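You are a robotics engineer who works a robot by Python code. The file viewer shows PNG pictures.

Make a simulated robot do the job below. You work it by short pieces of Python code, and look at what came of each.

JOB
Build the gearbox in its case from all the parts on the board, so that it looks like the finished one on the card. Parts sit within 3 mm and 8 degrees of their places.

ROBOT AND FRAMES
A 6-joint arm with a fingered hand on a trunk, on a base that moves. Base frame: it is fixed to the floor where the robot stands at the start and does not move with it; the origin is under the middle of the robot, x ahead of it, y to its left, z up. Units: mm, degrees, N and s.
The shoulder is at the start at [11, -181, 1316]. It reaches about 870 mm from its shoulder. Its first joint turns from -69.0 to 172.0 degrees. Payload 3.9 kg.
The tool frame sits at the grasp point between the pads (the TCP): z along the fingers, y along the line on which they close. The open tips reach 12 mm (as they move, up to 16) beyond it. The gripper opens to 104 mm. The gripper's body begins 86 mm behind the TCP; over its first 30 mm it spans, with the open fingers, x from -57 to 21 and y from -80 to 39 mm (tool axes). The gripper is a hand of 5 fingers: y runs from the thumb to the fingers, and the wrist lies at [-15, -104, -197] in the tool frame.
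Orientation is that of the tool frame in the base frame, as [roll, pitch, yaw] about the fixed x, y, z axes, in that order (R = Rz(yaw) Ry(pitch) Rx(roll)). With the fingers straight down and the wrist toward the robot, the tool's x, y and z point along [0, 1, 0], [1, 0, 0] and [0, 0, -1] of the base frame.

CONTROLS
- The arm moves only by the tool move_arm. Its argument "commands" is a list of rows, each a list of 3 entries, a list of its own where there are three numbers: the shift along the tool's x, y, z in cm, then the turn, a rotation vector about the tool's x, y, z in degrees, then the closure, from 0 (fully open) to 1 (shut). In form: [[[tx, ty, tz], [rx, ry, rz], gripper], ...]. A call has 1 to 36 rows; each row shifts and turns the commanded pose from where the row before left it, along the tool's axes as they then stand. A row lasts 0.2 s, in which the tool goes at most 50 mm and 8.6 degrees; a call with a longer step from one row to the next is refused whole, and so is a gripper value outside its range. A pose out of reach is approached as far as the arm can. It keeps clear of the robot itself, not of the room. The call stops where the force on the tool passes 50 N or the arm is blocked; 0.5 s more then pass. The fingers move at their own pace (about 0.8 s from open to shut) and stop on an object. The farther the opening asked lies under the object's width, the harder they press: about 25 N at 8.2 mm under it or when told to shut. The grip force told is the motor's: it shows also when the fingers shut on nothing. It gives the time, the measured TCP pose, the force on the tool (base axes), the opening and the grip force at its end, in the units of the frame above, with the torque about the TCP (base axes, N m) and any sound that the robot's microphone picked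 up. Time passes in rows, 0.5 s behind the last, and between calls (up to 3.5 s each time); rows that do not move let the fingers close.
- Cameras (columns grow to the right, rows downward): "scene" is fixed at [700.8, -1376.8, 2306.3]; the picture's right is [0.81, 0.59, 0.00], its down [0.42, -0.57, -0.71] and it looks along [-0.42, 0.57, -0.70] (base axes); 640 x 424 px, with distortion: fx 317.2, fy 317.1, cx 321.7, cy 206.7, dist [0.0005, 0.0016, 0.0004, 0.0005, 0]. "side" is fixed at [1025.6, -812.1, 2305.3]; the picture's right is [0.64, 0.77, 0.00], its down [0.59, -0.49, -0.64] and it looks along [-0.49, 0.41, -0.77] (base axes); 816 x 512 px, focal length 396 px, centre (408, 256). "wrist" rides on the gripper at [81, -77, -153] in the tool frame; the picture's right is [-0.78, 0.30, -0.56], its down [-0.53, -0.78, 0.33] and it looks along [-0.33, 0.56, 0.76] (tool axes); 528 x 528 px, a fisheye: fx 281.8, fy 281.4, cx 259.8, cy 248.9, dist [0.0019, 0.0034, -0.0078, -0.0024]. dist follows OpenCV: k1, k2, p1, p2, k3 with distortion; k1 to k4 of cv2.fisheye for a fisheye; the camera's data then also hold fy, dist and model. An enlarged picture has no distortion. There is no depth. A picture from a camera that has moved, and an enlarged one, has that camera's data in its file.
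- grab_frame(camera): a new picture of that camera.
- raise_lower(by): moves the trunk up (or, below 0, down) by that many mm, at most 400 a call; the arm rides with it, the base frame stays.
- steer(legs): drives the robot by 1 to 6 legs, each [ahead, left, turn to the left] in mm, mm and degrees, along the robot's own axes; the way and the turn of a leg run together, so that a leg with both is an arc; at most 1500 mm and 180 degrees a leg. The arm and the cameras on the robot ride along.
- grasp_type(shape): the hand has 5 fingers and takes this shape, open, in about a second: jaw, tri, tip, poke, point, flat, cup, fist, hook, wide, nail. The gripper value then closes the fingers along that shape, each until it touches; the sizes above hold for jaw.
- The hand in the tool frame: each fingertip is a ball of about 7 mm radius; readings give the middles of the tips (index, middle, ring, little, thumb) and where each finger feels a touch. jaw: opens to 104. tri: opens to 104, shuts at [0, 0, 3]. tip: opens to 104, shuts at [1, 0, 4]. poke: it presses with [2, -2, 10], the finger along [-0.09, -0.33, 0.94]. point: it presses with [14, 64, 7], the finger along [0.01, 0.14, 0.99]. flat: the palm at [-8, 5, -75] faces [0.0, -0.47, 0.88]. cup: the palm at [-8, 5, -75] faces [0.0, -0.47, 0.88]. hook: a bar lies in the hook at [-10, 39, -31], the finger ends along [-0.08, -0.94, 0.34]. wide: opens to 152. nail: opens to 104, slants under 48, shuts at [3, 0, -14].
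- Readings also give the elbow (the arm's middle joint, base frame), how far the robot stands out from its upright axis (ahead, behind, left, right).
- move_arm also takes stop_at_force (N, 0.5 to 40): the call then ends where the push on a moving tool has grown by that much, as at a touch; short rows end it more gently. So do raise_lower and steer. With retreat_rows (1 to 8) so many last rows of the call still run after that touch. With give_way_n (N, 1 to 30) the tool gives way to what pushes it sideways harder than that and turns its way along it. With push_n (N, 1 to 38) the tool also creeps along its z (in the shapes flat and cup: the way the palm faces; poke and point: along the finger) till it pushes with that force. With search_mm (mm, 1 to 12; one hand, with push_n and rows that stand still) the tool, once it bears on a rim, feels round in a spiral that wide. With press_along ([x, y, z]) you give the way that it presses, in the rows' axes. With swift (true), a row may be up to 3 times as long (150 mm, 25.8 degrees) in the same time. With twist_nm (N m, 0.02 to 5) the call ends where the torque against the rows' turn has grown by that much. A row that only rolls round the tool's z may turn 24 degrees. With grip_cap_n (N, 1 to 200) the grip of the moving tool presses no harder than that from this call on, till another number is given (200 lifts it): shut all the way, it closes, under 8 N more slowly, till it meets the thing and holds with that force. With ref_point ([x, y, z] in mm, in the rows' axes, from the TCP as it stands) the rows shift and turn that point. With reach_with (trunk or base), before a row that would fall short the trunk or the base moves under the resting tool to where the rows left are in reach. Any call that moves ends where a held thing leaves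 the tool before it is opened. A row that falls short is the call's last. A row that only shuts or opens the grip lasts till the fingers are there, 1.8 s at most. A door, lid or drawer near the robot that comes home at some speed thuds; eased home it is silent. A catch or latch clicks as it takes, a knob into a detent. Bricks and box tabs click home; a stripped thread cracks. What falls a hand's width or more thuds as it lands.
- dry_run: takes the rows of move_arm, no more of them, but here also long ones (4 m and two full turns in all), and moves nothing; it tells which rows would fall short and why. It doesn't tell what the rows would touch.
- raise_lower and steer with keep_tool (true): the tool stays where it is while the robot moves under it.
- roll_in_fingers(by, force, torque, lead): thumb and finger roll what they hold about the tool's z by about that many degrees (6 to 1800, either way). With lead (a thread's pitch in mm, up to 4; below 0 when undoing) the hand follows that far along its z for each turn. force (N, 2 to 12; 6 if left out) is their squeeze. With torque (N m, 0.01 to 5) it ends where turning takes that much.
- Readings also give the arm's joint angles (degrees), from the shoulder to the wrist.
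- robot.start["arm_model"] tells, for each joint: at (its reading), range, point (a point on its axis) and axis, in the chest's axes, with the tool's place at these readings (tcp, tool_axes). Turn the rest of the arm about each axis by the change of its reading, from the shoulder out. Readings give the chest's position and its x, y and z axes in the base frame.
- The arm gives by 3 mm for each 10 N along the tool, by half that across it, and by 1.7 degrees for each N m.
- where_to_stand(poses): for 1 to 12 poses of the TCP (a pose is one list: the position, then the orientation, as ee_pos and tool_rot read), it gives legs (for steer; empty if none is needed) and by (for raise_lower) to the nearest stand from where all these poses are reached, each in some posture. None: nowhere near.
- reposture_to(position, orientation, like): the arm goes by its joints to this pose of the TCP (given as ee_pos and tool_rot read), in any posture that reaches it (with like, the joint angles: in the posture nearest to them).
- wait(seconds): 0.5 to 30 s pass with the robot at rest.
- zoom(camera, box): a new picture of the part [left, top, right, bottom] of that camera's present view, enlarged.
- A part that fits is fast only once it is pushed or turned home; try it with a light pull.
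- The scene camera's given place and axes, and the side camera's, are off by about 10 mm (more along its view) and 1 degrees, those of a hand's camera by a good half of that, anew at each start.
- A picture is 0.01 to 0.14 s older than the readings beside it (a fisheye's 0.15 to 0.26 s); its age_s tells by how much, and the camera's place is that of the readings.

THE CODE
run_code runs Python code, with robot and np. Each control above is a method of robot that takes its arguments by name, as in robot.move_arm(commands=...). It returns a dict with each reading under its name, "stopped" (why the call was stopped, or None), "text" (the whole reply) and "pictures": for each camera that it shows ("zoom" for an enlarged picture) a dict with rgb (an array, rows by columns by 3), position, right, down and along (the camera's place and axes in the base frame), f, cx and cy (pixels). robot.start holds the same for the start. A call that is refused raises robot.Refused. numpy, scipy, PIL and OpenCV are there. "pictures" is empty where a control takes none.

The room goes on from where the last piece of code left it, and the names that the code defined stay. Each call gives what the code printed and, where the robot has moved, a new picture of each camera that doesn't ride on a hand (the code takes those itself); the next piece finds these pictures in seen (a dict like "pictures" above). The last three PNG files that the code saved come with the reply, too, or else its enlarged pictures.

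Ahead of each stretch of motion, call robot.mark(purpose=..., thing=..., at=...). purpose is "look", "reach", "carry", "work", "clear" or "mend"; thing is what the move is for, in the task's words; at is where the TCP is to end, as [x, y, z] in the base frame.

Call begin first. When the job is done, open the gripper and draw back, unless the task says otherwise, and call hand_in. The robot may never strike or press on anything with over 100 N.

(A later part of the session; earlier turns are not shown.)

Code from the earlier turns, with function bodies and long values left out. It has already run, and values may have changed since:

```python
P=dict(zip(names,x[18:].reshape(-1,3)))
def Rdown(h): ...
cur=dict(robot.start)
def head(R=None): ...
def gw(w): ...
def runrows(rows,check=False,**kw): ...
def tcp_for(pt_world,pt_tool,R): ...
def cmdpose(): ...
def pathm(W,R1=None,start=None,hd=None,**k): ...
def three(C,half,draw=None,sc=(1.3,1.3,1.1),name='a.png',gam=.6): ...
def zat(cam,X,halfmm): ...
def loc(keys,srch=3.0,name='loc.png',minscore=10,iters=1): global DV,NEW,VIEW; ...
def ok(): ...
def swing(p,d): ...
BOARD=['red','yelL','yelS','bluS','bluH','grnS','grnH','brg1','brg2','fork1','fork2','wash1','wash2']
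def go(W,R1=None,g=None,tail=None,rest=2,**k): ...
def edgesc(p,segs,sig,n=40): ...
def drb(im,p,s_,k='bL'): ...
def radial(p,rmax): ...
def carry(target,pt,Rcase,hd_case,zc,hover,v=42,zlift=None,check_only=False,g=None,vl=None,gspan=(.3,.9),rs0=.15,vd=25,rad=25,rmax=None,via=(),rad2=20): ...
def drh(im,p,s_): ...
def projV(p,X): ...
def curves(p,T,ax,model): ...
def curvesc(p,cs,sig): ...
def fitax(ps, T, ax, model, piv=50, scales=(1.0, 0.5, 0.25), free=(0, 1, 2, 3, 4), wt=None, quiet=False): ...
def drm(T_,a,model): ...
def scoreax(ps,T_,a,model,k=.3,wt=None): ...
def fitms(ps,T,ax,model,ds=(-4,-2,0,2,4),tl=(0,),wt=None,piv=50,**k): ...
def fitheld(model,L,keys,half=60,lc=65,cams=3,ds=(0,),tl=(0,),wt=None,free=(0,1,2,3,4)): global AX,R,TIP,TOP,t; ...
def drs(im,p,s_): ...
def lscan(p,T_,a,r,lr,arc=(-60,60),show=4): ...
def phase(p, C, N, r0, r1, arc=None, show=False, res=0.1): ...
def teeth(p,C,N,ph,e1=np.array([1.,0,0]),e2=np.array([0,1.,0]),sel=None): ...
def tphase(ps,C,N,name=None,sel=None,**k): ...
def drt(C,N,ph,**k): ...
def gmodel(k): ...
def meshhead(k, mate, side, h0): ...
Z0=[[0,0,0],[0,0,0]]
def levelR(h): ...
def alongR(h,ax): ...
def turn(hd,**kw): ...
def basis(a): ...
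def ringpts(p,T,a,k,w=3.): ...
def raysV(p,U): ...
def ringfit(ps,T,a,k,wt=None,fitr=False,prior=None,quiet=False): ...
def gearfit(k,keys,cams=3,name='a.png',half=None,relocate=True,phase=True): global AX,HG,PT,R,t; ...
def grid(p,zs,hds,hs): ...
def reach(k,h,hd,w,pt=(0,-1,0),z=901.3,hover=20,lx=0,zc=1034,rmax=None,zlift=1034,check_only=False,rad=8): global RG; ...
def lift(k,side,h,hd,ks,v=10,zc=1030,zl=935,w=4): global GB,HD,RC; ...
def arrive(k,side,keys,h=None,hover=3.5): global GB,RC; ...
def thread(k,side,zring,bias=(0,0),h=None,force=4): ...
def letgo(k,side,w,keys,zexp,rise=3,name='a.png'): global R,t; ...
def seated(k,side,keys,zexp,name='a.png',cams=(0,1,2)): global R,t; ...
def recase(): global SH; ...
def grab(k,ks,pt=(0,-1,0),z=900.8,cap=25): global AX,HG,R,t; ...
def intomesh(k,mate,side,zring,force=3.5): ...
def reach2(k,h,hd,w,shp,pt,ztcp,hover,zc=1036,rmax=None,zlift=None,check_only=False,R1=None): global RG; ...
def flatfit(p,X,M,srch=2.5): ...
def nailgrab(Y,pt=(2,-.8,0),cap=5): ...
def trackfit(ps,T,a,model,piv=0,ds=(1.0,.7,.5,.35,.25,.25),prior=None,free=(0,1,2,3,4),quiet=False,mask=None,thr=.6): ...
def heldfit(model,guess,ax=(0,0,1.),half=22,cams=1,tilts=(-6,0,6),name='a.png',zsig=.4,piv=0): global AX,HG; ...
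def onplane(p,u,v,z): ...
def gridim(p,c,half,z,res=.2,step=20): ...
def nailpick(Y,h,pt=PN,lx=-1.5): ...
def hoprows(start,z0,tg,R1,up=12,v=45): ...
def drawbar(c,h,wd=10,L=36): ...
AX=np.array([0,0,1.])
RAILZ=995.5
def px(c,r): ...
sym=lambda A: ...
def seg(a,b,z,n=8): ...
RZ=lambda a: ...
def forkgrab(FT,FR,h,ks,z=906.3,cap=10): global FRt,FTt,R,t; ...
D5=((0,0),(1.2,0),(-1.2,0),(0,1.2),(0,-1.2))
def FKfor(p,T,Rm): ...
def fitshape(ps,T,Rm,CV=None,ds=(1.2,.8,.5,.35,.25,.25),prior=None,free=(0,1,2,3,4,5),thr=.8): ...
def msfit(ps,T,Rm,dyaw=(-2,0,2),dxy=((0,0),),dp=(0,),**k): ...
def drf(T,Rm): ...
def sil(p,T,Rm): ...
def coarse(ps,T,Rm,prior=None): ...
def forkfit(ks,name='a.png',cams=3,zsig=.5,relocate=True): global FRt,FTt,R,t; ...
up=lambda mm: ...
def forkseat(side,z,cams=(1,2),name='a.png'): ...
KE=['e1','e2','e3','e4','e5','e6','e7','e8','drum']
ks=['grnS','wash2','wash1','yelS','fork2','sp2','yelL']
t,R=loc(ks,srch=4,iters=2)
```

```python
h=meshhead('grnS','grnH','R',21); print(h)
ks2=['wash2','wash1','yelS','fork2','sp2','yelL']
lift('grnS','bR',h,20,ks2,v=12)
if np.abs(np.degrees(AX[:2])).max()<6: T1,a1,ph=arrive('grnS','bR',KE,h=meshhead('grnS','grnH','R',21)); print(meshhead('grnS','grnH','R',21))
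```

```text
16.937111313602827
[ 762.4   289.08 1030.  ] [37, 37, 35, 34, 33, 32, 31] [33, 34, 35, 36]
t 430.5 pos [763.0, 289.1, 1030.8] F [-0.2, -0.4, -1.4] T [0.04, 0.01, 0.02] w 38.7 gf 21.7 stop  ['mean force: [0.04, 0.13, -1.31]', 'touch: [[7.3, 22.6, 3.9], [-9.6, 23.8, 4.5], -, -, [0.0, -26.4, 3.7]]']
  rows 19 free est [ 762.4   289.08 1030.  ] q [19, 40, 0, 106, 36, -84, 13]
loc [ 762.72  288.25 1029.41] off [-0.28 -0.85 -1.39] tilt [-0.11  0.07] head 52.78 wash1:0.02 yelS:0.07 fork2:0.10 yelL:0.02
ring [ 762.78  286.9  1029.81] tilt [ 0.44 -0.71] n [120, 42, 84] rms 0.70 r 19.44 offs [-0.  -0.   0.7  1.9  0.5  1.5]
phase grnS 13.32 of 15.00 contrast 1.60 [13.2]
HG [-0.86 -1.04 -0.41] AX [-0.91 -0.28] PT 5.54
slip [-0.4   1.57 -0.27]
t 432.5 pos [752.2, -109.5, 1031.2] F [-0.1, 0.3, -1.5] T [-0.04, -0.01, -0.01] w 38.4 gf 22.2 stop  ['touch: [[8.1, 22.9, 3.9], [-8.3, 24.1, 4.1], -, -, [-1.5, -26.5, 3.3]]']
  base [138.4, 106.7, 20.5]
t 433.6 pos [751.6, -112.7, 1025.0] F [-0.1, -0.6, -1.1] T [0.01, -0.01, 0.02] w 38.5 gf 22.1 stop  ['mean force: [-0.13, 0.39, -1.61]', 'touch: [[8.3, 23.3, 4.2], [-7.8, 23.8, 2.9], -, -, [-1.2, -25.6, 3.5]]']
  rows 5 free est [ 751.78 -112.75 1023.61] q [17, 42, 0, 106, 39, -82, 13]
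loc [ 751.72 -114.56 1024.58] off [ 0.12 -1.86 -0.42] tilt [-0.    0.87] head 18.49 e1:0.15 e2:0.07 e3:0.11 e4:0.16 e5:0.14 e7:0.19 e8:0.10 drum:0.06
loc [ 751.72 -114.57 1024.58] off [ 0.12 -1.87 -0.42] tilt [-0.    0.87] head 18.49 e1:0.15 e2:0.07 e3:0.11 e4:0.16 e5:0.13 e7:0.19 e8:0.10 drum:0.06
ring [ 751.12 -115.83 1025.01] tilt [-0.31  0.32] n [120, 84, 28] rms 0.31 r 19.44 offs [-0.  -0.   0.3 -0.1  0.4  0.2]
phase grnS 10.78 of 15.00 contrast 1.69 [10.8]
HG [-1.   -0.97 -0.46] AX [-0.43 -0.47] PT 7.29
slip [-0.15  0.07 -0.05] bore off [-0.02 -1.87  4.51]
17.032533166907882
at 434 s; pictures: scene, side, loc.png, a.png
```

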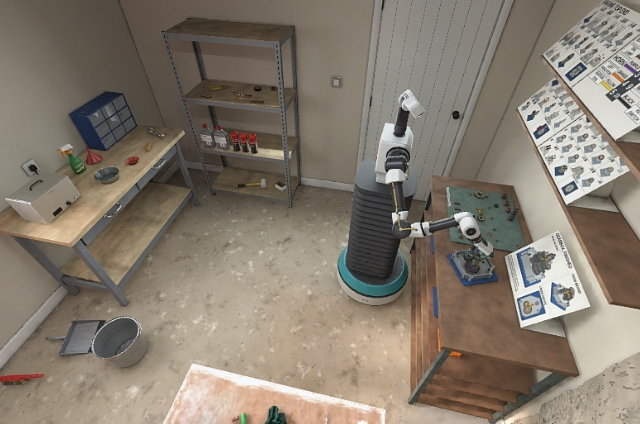

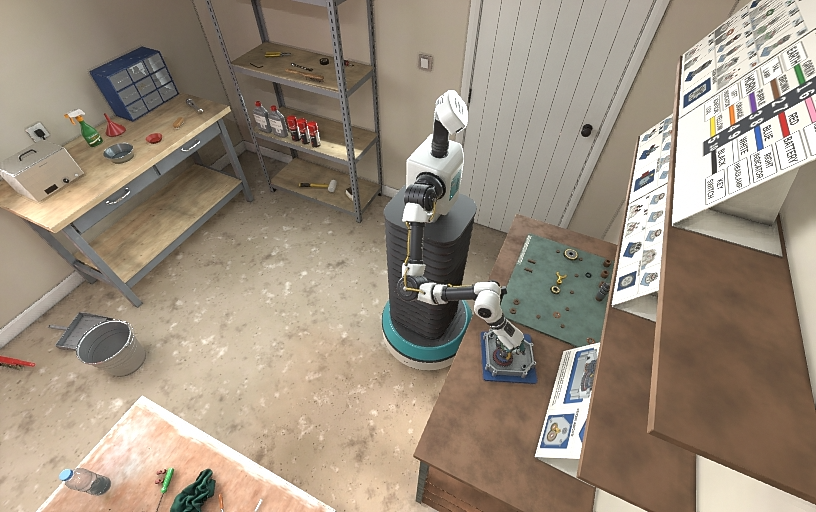

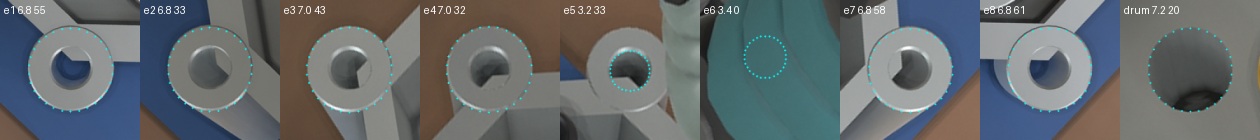

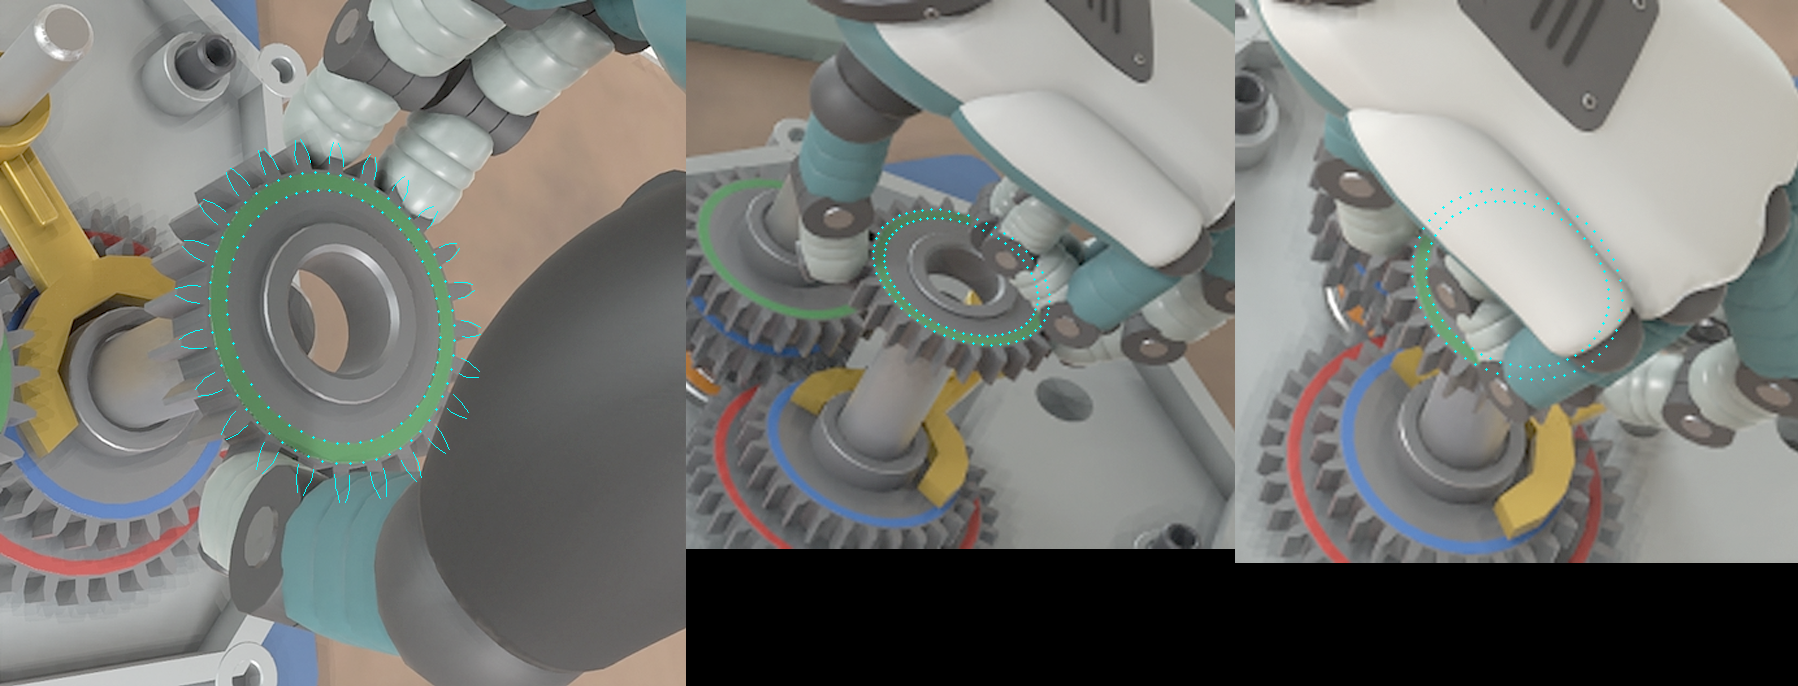

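```python
thread('grnS','bR',985,bias=(0,0),h=meshhead('grnS','grnH','R',19)); ok()
T1,a1,ph=gearfit('grnS',KE,name='b.png'); print(T1-P['bR'])
seated('grnH','bL',KE,970.6,cams=(0,),name=None); print('mesh heading',meshhead('grnS','grnH','R',head(R)),head(R))
if abs(meshhead('grnS','grnH','R',head(R))-head(R))<4:
    intomesh('grnS','grnH','bR',972.8)
    T1,a1,ph=gearfit('grnS',KE); print(T1-P['bR'])
```

```text
t 436.0 pos [752.0, -110.1, 983.4] F [0.7, -1.3, -1.2] T [0.0, 0.01, -0.01] w 38.4 gf 22.0 stop  ['mean force: [0.26, -0.57, -1.2]', 'touch: [[8.2, 23.1, 4.1], [-8.2, 24.3, 3.9], -, -, [0.4, -25.8, 3.1]]']
  rows 11 free est [ 751.71 -112.65  984.56] q [14, 38, 0, 103, 34, -78, 11]
loc [ 752.05 -112.27  984.44] off [ 0.05 -2.17  1.04] tilt [0.22 0.53] head 17.46 e1:0.07 e2:0.04 e3:0.08 e4:0.12 e5:3.07 e7:0.23 e8:0.15 drum:0.21
ring [ 750.93 -113.07  984.8 ] tilt [ 0.14 -0.25] n [99, 71, 18] rms 0.35 r 19.44 offs [-0.   0.   0.3 -0.1  0.3  0. ]
phase grnS 8.17 of 15.00 contrast 1.49 [8.2]
HG [-0.42 -1.31 -0.37] AX [-0.72 -0.31] PT 5.71
[-0.15  0.83 66.09]
loc [ 751.89 -112.11  984.63] off [-0.11 -2.01  1.23] tilt [0.23 0.52] head 17.50 e1:0.11 e2:0.07 e3:0.07 e4:0.10 e5:3.22 e7:0.25 e8:0.10 drum:0.10
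ring [714.36 -79.99 970.8 ] tilt [-0.16  0.01] n [99] rms 0.37 r 21.44 offs [-0. -0.]
phase grnH 12.26 of 13.85 contrast 1.72 [12.2]
grnH off [-0.29 -0.33  0.2 ]
mesh heading 18.446630491621107 17.4954277293902
t 437.8 pos [751.9, -111.9, 972.8] F [0.2, 0.1, -0.7] T [0.01, 0.01, 0.03] w 38.4 gf 21.9 stop  ['touch: [[8.2, 23.4, 4.1], [-8.1, 23.2, 4.6], -, -, [0.7, -25.9, 3.4]]']
  rows 5 free est [ 752.19 -113.08  972.44] q [14, 38, 0, 102, 35, -76, 10]
loc [ 752.35 -112.81  973.2 ] off [ 0.45 -0.91  0.4 ] tilt [-0.22  1.2 ] head 18.29 e1:0.15 e2:0.05 e3:0.15 e4:0.21 e7:0.33 e8:0.08 drum:0.26
ring [ 751.41 -113.67  973.21] tilt [-0.23  0.56] n [99, 75, 14] rms 0.55 r 19.44 offs [-0.   0.   0.4 -1.2  0.5 -0.6]
phase grnS 9.01 of 15.00 contrast 1.42 [9.0]
HG [-0.53 -1.16 -0.03] AX [-0.61 -0.21] PT 5.72
[ 0.33  0.22 54.49]
at 438 s; pictures: scene, side, b.png, a.png
```

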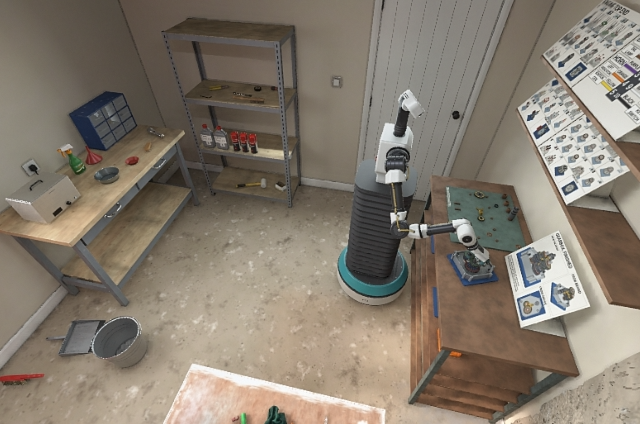

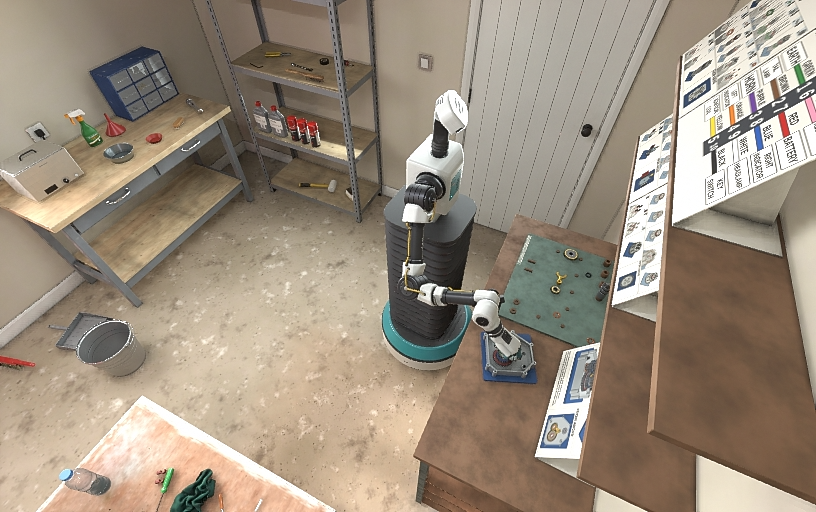

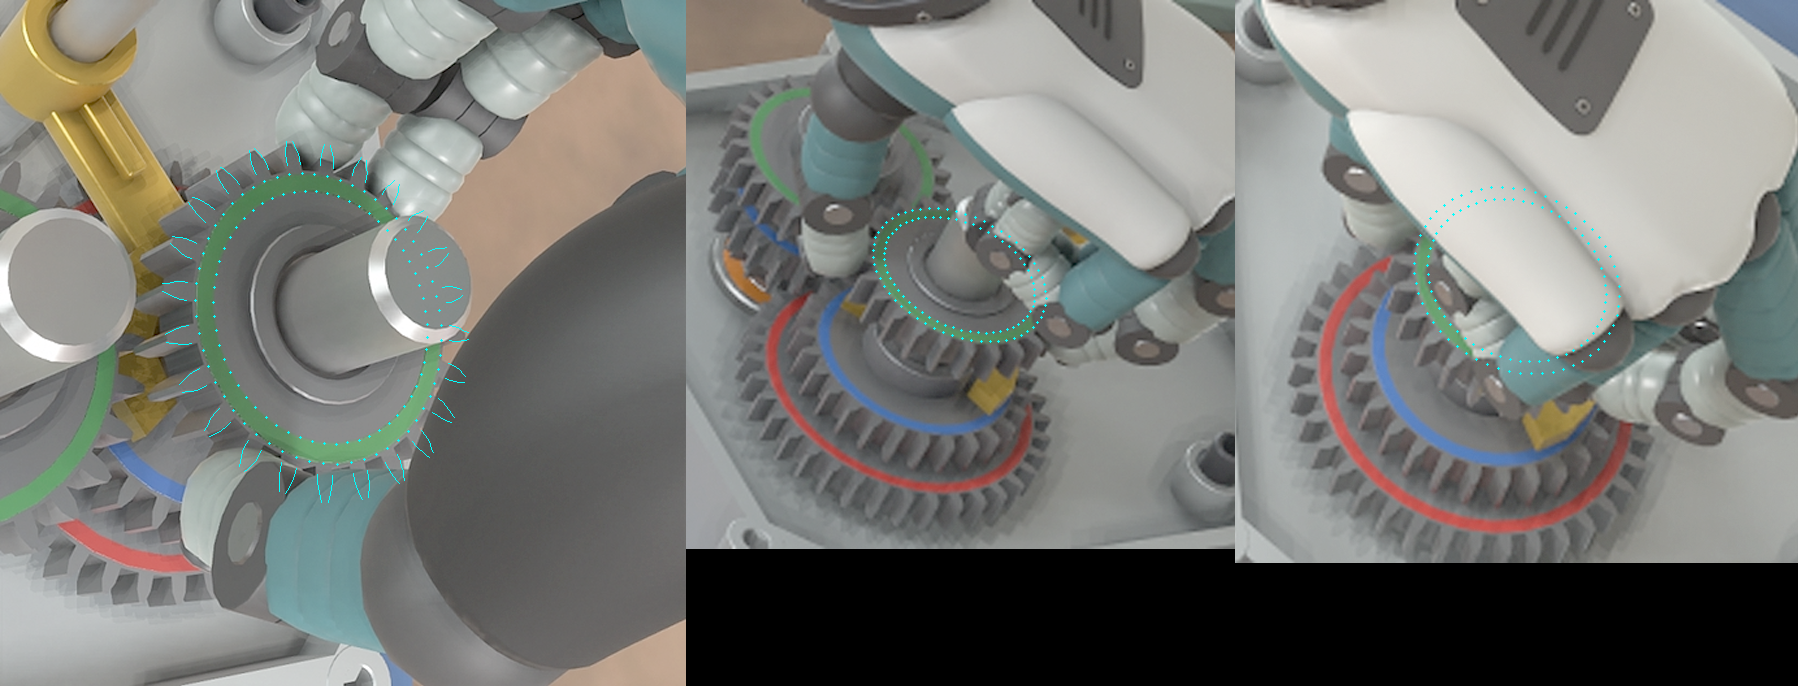

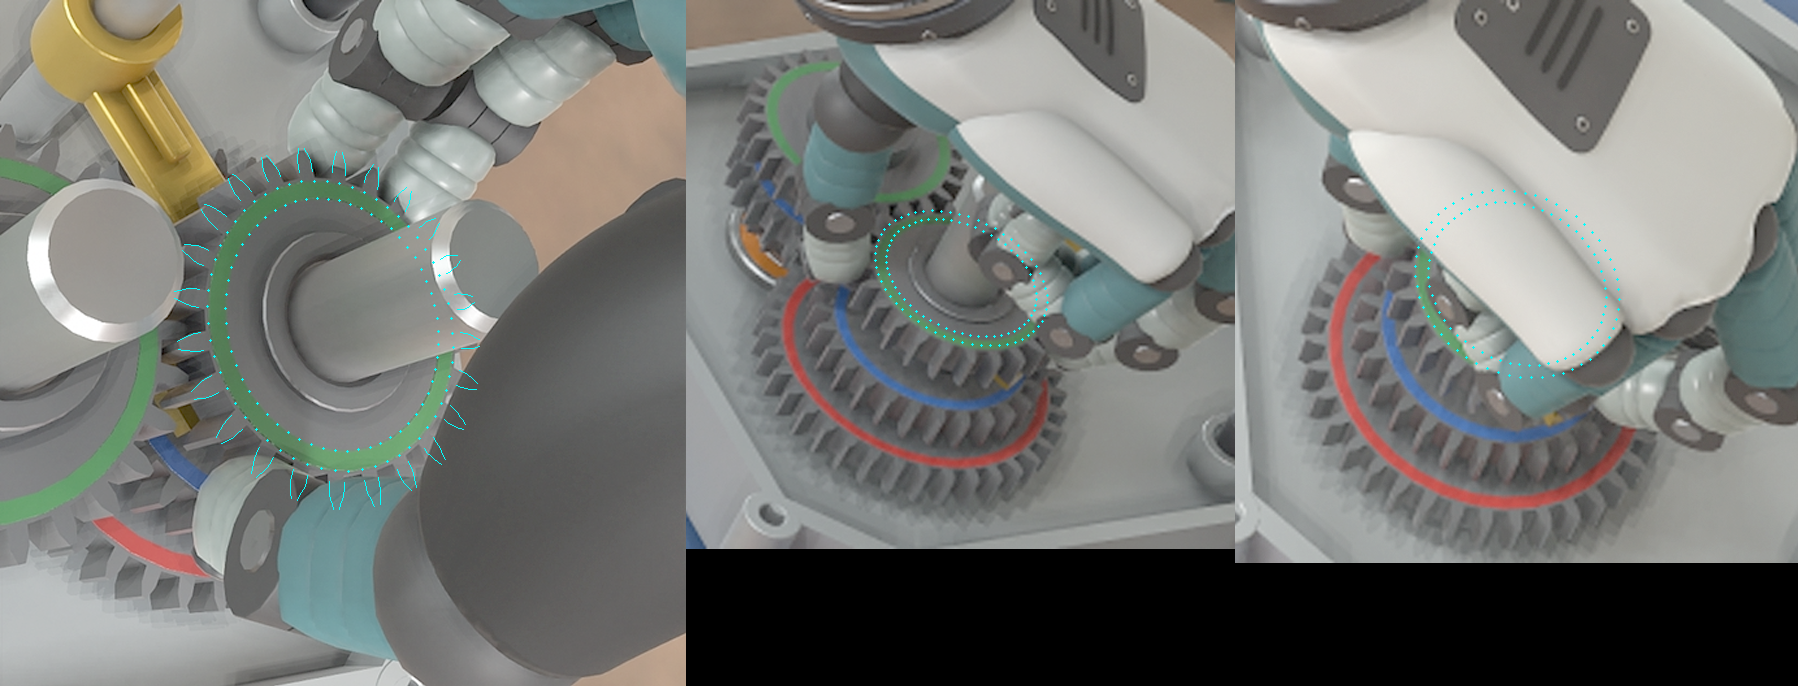

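```python
letgo('grnS','bR',59,KE,970.6)
ps=[zat('scene',P['fork2']+[-10,25,-8],50),zat('side',P['fork2']+[-10,25,-8],50)]
T,Rm=coarse(ps,np.array([*P['fork2'][:2],890.4]),RZ(111)); FT,FR=msfit(ps,T,Rm,dyaw=(-1,0,1),dxy=D5)
grid(P['fork2'],[905,960,1034],[68,70,72,74],[-5,0,4,8,12])
grid(P['rail'],[985,1036],[26,28,30,32],[85,90,95,100])
reach2('fork2',4,71,30,'tri',(0,-.5),906.4,24,zc=1034,check_only=True)
```

```text
t 439.1 pos [751.4, -113.2, 975.1] F [-0.5, -0.2, -0.9] T [-0.02, 0.0, 0.02] w 59.5 gf 0.0 stop  ['mean force: [-0.25, 0.47, 0.14]']
  rows 4 free est [ 752.35 -112.81  976.2 ] head 18.3 q [14, 39, 0, 102, 36, -76, 10]
loc [ 752.09 -112.6   975.81] off [0.69 0.6  0.71] tilt [-0.14  0.94] head 18.29 e1:0.09 e2:0.08 e3:0.11 e4:0.14 e7:0.33 e8:0.07 drum:0.10
ring [ 750.85 -113.51  970.85] tilt [-0.07 -0.19] n [99, 80, 29] rms 0.48 r 19.44 offs [-0.   0.   0.6 -0.8  0.7 -0.6]
phase grnS 10.44 of 15.00 contrast 2.01 [10.5]
grnS off [-0.22  0.39  0.25]
  fork 66.8 [666.67 358.95 890.2 ] dir 113.65 nose up 0.48 roll -0.02
  fork 66.8 [666.68 358.95 890.21] dir 113.66 nose up 0.48 roll -0.01
  fork 66.8 [666.67 358.96 890.19] dir 113.66 nose up 0.48 roll 0.00
        -5    0    4    8   12
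  68     0    1    2    3    5
  70     .    0    1    2    4
  72     .    .    0    1    3
  74     .    .    .    1    4
        85   90   95  100
  26    16   13    9    5
  28    20   16   11    7
  30    15   17   15   10
  32     9   12   14   14
  up [ 669.18 -141.06 1034.  ] margins [30, 25, 25, 26, 26, 22, 17, 12, 8, 4, 0] [3, 7, 12, 17, 20, 19]
at 439 s; pictures: scene, side, a.png
```

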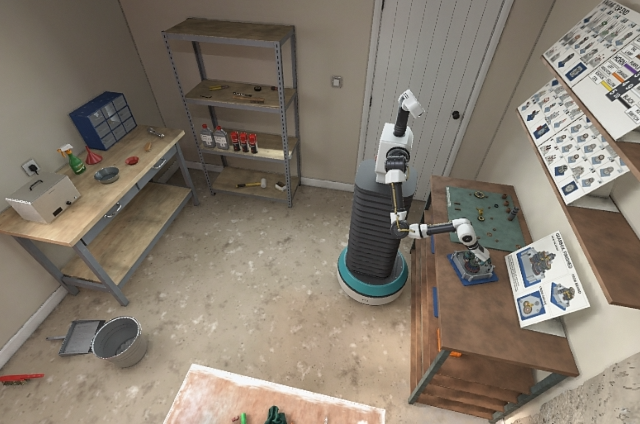

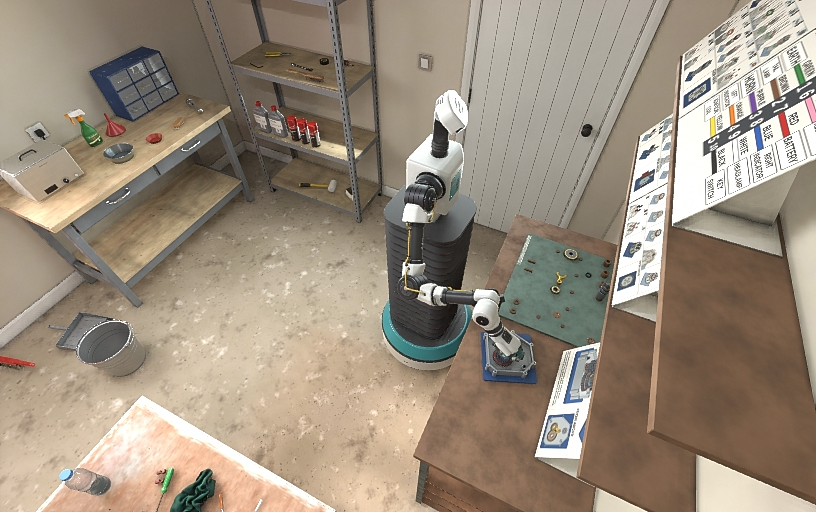

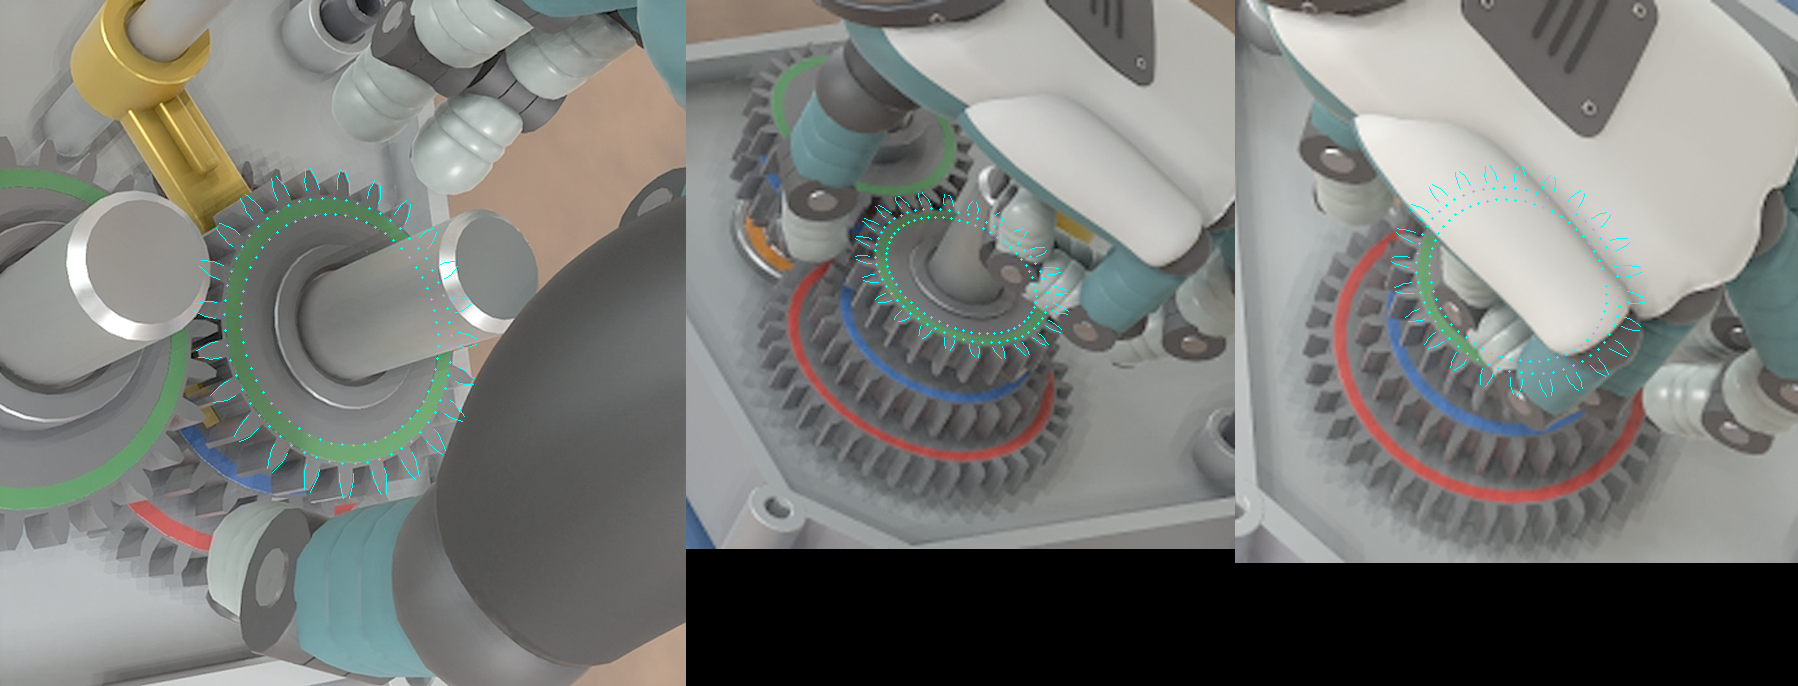

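```python
reach2('fork2',15,69,30,'tri',(0,-.5),906.2,24,zc=1031,check_only=True)
reach2('fork2',15,69,30,'tri',(0,-.5),906.2,24,zc=1031)
ks=['fork2','yelS','sp2','yelL','wash1','wash2']
t,R=loc(ks,srch=4,iters=2)
FT=np.array([666.7,358.9,890.4]); FR=RZ(113.65); Cf=FT+FR@[27,0,6]; ps=three(Cf,45,None)
Tw,Rw=msfit(ps[:1],FT,FR,dyaw=(-1,0,1),dxy=D5,free=(0,1,5)); msfit(ps,FT,FR,dyaw=(0,),dxy=D5); three(Cf,45,drf(Tw,Rw)); print((Tw-t)@R)
```

```text
up [ 677.56 -122.31 1031.  ] margins [30, 26, 27, 29, 24, 19, 14, 10, 6] [9, 13, 18, 23, 21, 20]
  up [ 677.56 -122.31 1031.  ] margins [30, 26, 27, 29, 24, 19, 14, 10, 6] [9, 13, 18, 23, 21, 20]
t 441.5 pos [676.6, -122.9, 1030.6] F [-0.1, -0.3, -0.4] T [0.01, -0.01, -0.01] w 59.1 gf 0.0 stop  []
  rows 9 free est [ 677.56 -122.31 1031.  ] q [16, 23, 0, 117, -6, -110, 49]
t 444.2 pos [663.1, 362.1, 1032.0] F [0.6, 0.0, -0.6] T [0.01, -0.04, 0.0] w 59.1 gf 0.1 stop  []
  base [134.7, 105.5, 69.1]
t 445.9 pos [666.9, 358.8, 931.4] F [0.0, 0.1, 0.4] T [0.01, -0.01, -0.02] w 30.2 gf 0.1 stop  ['mean force: [0.01, 0.21, 0.1]']
  rows 8 free est [667.18 358.77 930.2 ] q [5, 20, 0, 109, -10, -92, 54]
loc [667.54 357.45 931.12] off [ 0.64 -1.35 -0.28] tilt [-0.26  0.21] head 15.14 fork2:0.01 yelL:0.01
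  fork 29.4 [667.08 358.52 890.4 ] dir 113.94 nose up 0.00 roll 0.00
  fork 29.4 [667.08 358.51 890.4 ] dir 113.94 nose up 0.00 roll 0.00
  fork 29.4 [667.08 358.51 890.4 ] dir 113.94 nose up 0.00 roll 0.00
  fork 78.1 [666.8  358.54 890.75] dir 113.86 nose up 0.14 roll 0.23
  fork 78.1 [666.82 358.53 890.74] dir 113.86 nose up 0.13 roll 0.27
  fork 78.1 [666.81 358.54 890.74] dir 113.86 nose up 0.14 roll 0.28
[ 0.97 -0.03 40.73]
at 446 s; pictures: scene, side, loc.png, a.png
```

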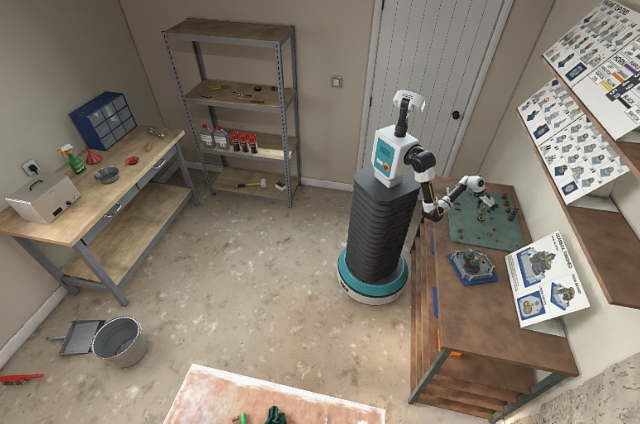

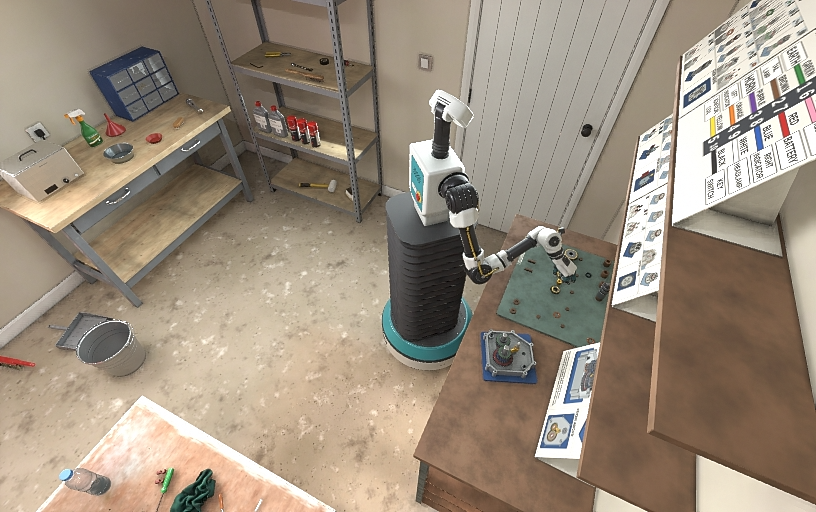

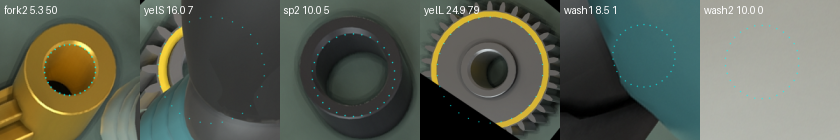

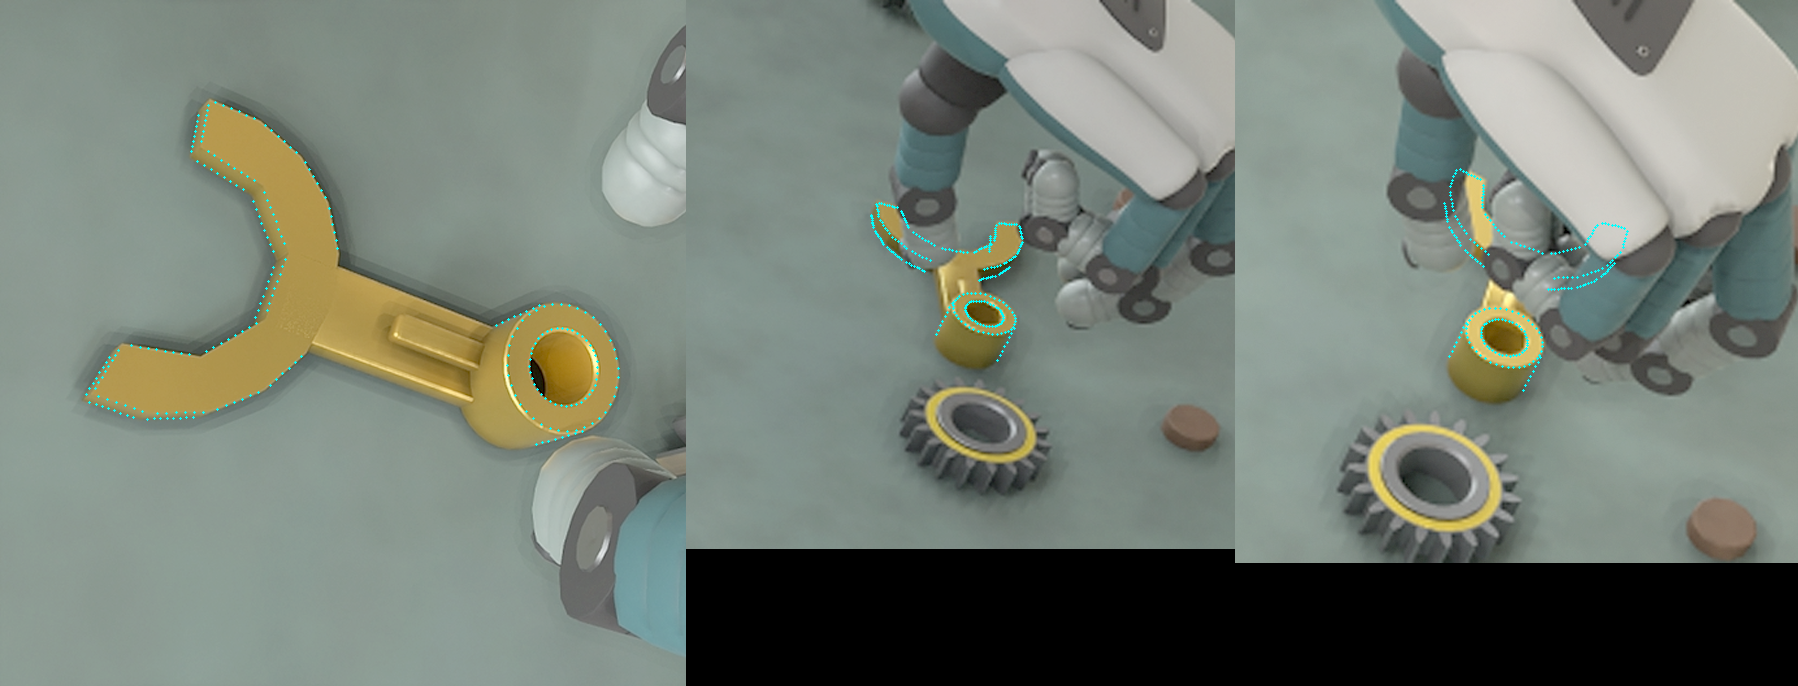

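```python
tg=tcp_for([Tw[0],Tw[1],0],[0,-.1,0],Rdown(15)); tg[2]=904.6
go([[tg[0],tg[1],t[2]-8],tg],Rdown(15),rspan=(0,.5),v=6,v0=4,v1=3,rad=3,kw=dict(stop_at_force=3),rest=2); ok()
t,R=loc(ks,name=None); ps=three(Cf,45,None,name='b.png'); T,Rm=coarse(ps[:1],Tw,Rw); T,Rm=msfit(ps[:1],T,Rm,dyaw=(0,),dxy=D5); e=(T-t)@R; print('boss foot in tool',e)
d=np.clip(e-np.array([0,-.1,e[2]]),-1.2,1.2); d[np.abs(d)<.6]=0; print(d)
if np.abs(e[:2]).max()<3 and 12.5<e[2]<16.5:
    runrows([[(d/10).tolist(),[0,0,0],gw(24)]]+[Z0+[1.0]],grip_cap_n=10); ok(); print(cur['fingertips'])
    BOARD.remove('fork2'); FTt=np.array([-.5,.3,e[2]]); FRt=R.T@Rm
    recase(); DIRU=np.degrees(np.arctan2(*(P['bL']-P['rail'])[1::-1]))%360
    robot.mark(purpose='carry',thing='fork',at=np.round([*P['rail'][:2],985],1).tolist())
    tc=cmdpose()[0]; go([tc+[0,0,24]],v=7,v0=2.5,v1=6,far=True,rest=1); ok()
    T,Rm=forkfit(None,cams=1,relocate=False,zsig=1.5)
    HD=32; d=cur['robot x, y, heading'][2]-HD; ZC=1033
    RC=RZ(DIRU)@FRt.T; th=tcp_for([*P['rail'][:2],RAILZ+3],FTt,RC); upp=swing([th[0],th[1],ZC],d); tc=cmdpose()[0]; W=[[tc[0],tc[1],940],upp]
    print(head(RC),upp,pathm(W,RZ(d)@RC,rspan=(.05,1)),pathm([[th[0],th[1],984]],RC,start=(np.array([th[0],th[1],ZC]),RC),hd=HD))
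```

```text
t 447.5 pos [665.5, 359.6, 904.4] F [-0.5, -0.7, 0.1] T [0.02, 0.02, 0.0] w 30.2 gf 0.0 stop  ['mean force: [-0.27, -0.06, 0.29]']
  rows 7 free est [667.17 358.54 904.6 ] q [5, 19, 0, 105, -12, -88, 55]
loc [667.28 359.18 904.41] off [ 1.78 -0.42  0.01] tilt [ 0.1  -0.23] head 14.63 fork2:0.02 yelL:0.01
  fork 29.9 [666.95 358.55 890.68] dir 113.77 nose up -0.39 roll -0.29
  fork 29.9 [666.97 358.55 890.64] dir 113.78 nose up -0.38 roll -0.27
  fork 29.9 [666.95 358.55 890.66] dir 113.77 nose up -0.38 roll -0.25
boss foot in tool [-0.47 -0.48 13.73]
[0. 0. 0.]
t 449.2 pos [665.6, 359.5, 904.6] F [-0.3, -0.2, -0.3] T [0.04, -0.04, -0.03] w 11.5 gf 7.2 stop  ['mean force: [0.0, 0.02, 0.18]', 'touch: [[4.4, 6.7, 4.0], [-6.9, 6.9, 3.5], -, -, [-0.5, -9.3, 2.6]]']
  rows 2 free est [667.28 359.18 904.41] head 14.6 q [5, 19, 0, 105, -12, -88, 55]
[[8.6, 10.5, 3.0], [-9.2, 12.1, 3.7], [-25.3, -7.2, -56.7], [-36.1, -8.1, -63.2], [1.1, -15.1, 2.6]]
case [-5.03 -7.99  1.17] e1:0.4 e2:0.4 e3:0.5 e4:0.4 e5:1.4 e6:0.9 e7:0.3 e8:0.2 drum:0.5 e1:0.5 e2:1.6 e3:0.5 e4:0.4 e5:0.2 e6:0.9 e7:1.1 e8:0.3 drum:0.9
case moved [ 0.34 -0.32  0.  ]
t 450.7 pos [665.9, 358.8, 928.8] F [0.4, 0.8, -0.4] T [-0.02, 0.01, 0.02] w 11.6 gf 7.0 stop  ['touch: [[4.5, 7.5, 4.0], [-6.6, 7.4, 4.2], -, -, [0.2, -8.7, 3.2]]']
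  rows 5 free est [666.89 359.89 927.63] q [6, 20, 0, 108, -11, -92, 54]
  fork 29.0 [666.48 358.64 914.32] dir 109.60 nose up -2.04 roll 1.90
  fork 28.7 [666.4  358.6  914.27] dir 109.56 nose up -1.86 roll 1.97
  fork 28.3 [666.52 358.75 914.49] dir 109.51 nose up -2.58 roll 1.49
in tool [-1.03 -0.77 13.31] phi 94.75 axis [-1.9  -1.93]
104.54497779517008 [ 739.18  351.37 1033.  ] [24, 27, 29, 28, 24, 16, 9, 3, -2, -2, 0, 3, 6, 10, 14, 16, 7] [8, 10, 10]
at 451 s; pictures: scene, side, b.png, a.png
```

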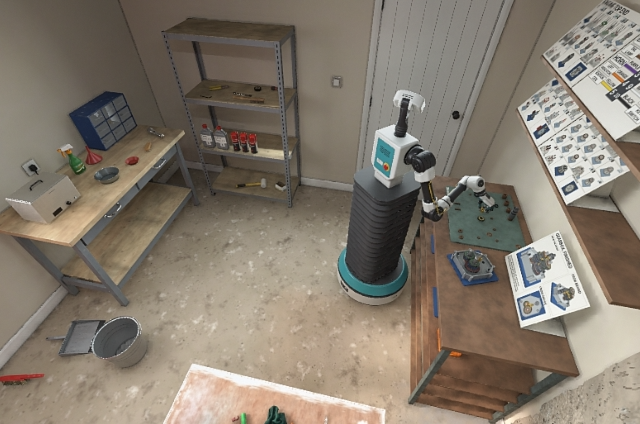

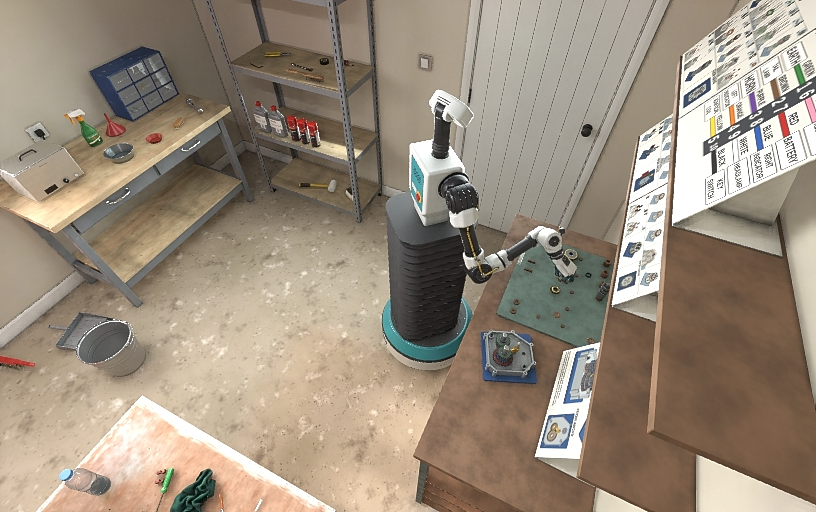

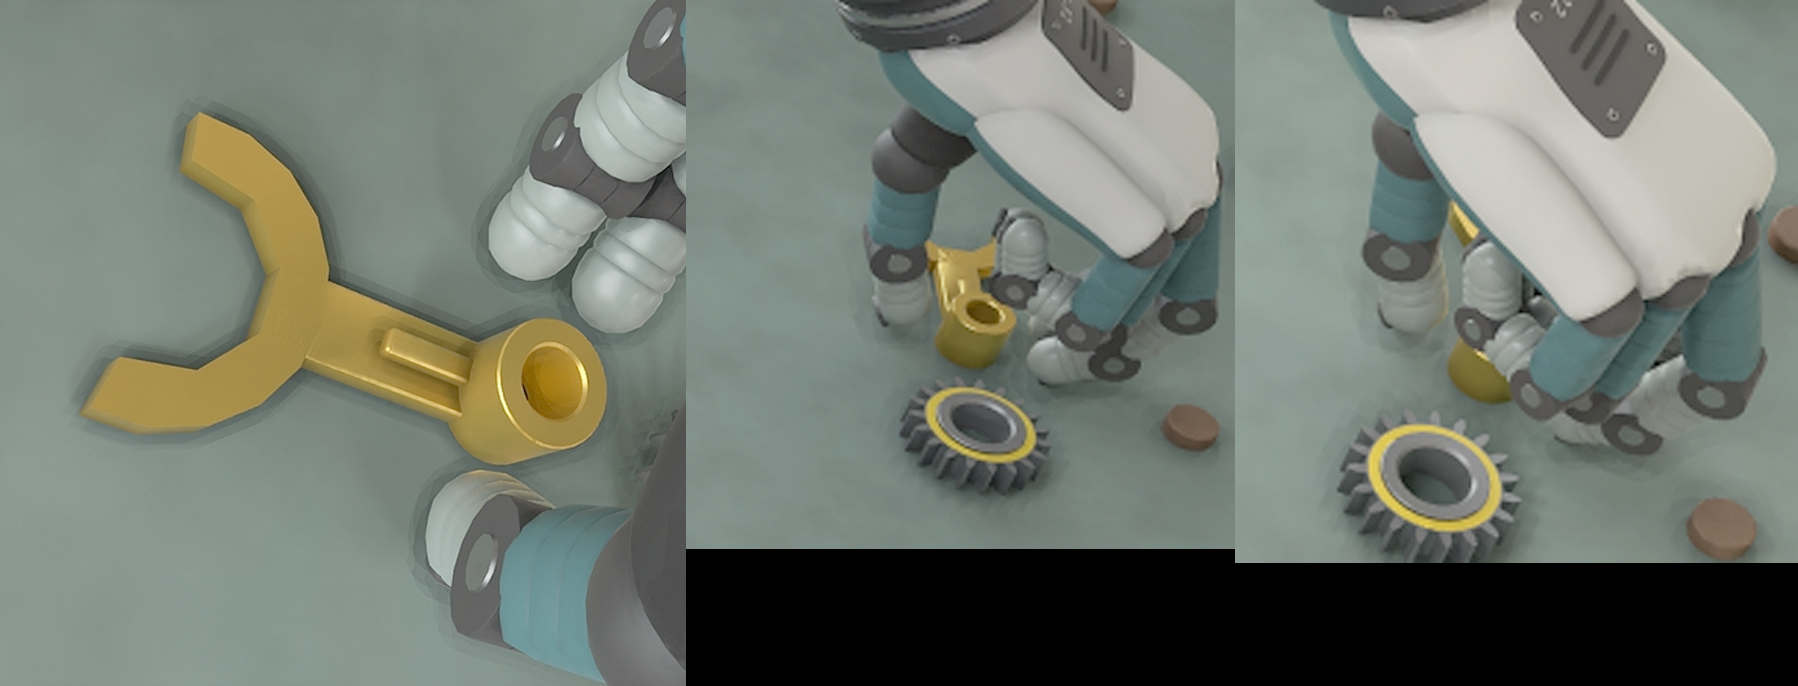

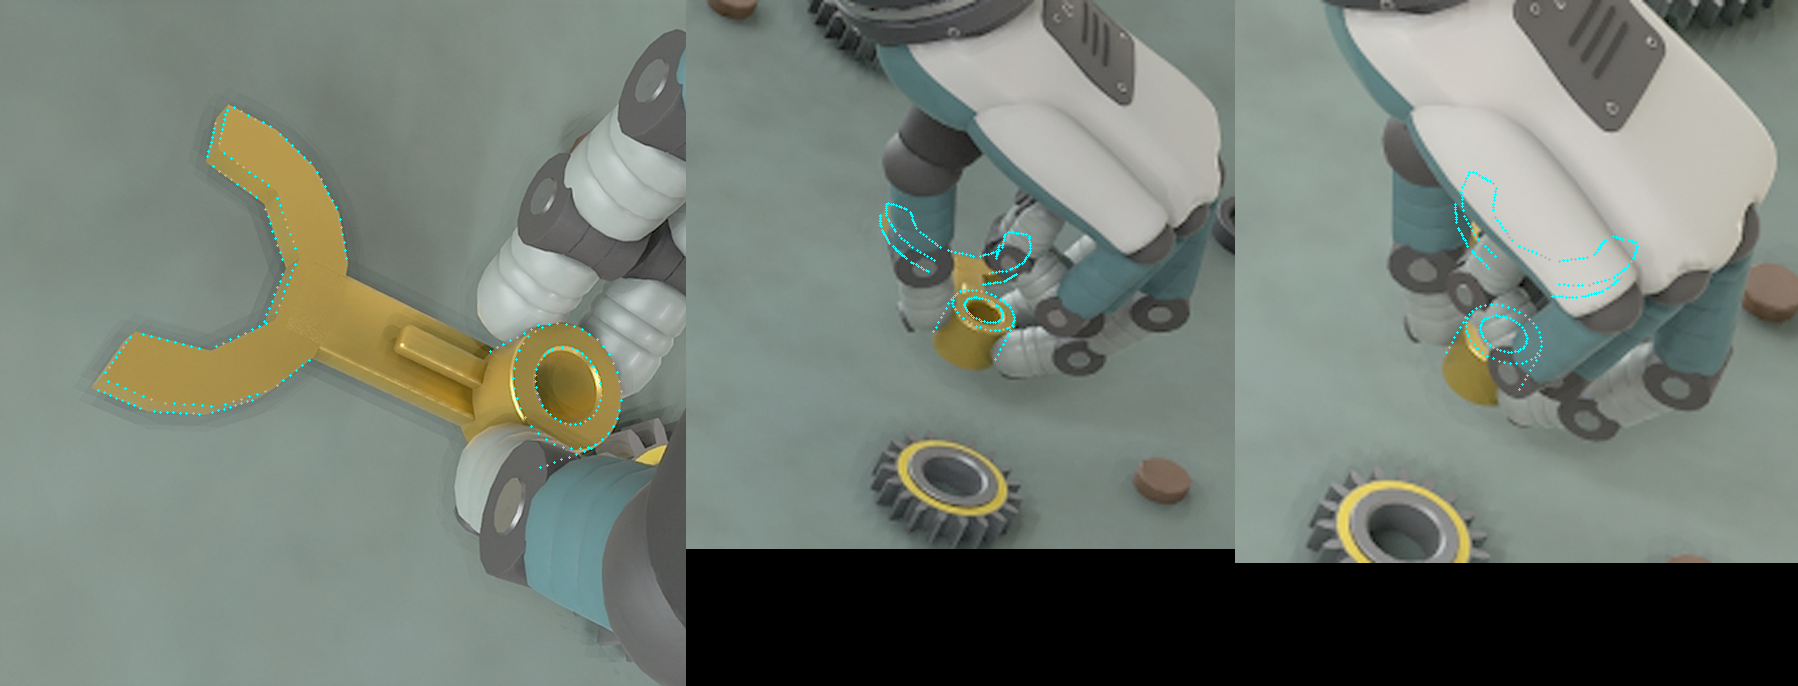

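```python
HD=33.5; d=cur['robot x, y, heading'][2]-HD; upp=swing([th[0],th[1],ZC],d); print(upp)
for via,rs in(([tc[0],tc[1],940],(.05,1)),([705,385,985],(0,1)),([700,395,980],(0,1)),([715,380,975],(0,1)),([690,400,990],(0,1))):
    W=[via,upp]; print(via,pathm(W,RZ(d)@RC,rspan=rs,rad=40,w=7.8))
```

```text
[ 745.41  335.47 1033.  ]
[np.float64(666.8604865323899), np.float64(360.0575503662153), 940] [24, 27, 29, 28, 22, 14, 5, -4, -99, -16, -8, -3, 2, 6, 10, 14, 9]
[705, 385, 985] [27, 29, 32, 31, 28, 23, 18, 13, 9, 7, 6, 7, 8, 10, 12, 15, 9]
[700, 395, 980] [27, 29, 32, 32, 30, 25, 21, 16, 12, 9, 8, 8, 9, 10, 13, 15, 9]
[715, 380, 975] [27, 30, 32, 32, 27, 22, 17, 13, 9, 7, 6, 7, 8, 10, 12, 15, 9]
[690, 400, 990] [26, 29, 32, 31, 31, 27, 22, 17, 13, 10, 8, 8, 9, 10, 12, 15, 9]
at 451 s; pictures: none, as the robot has not moved
```

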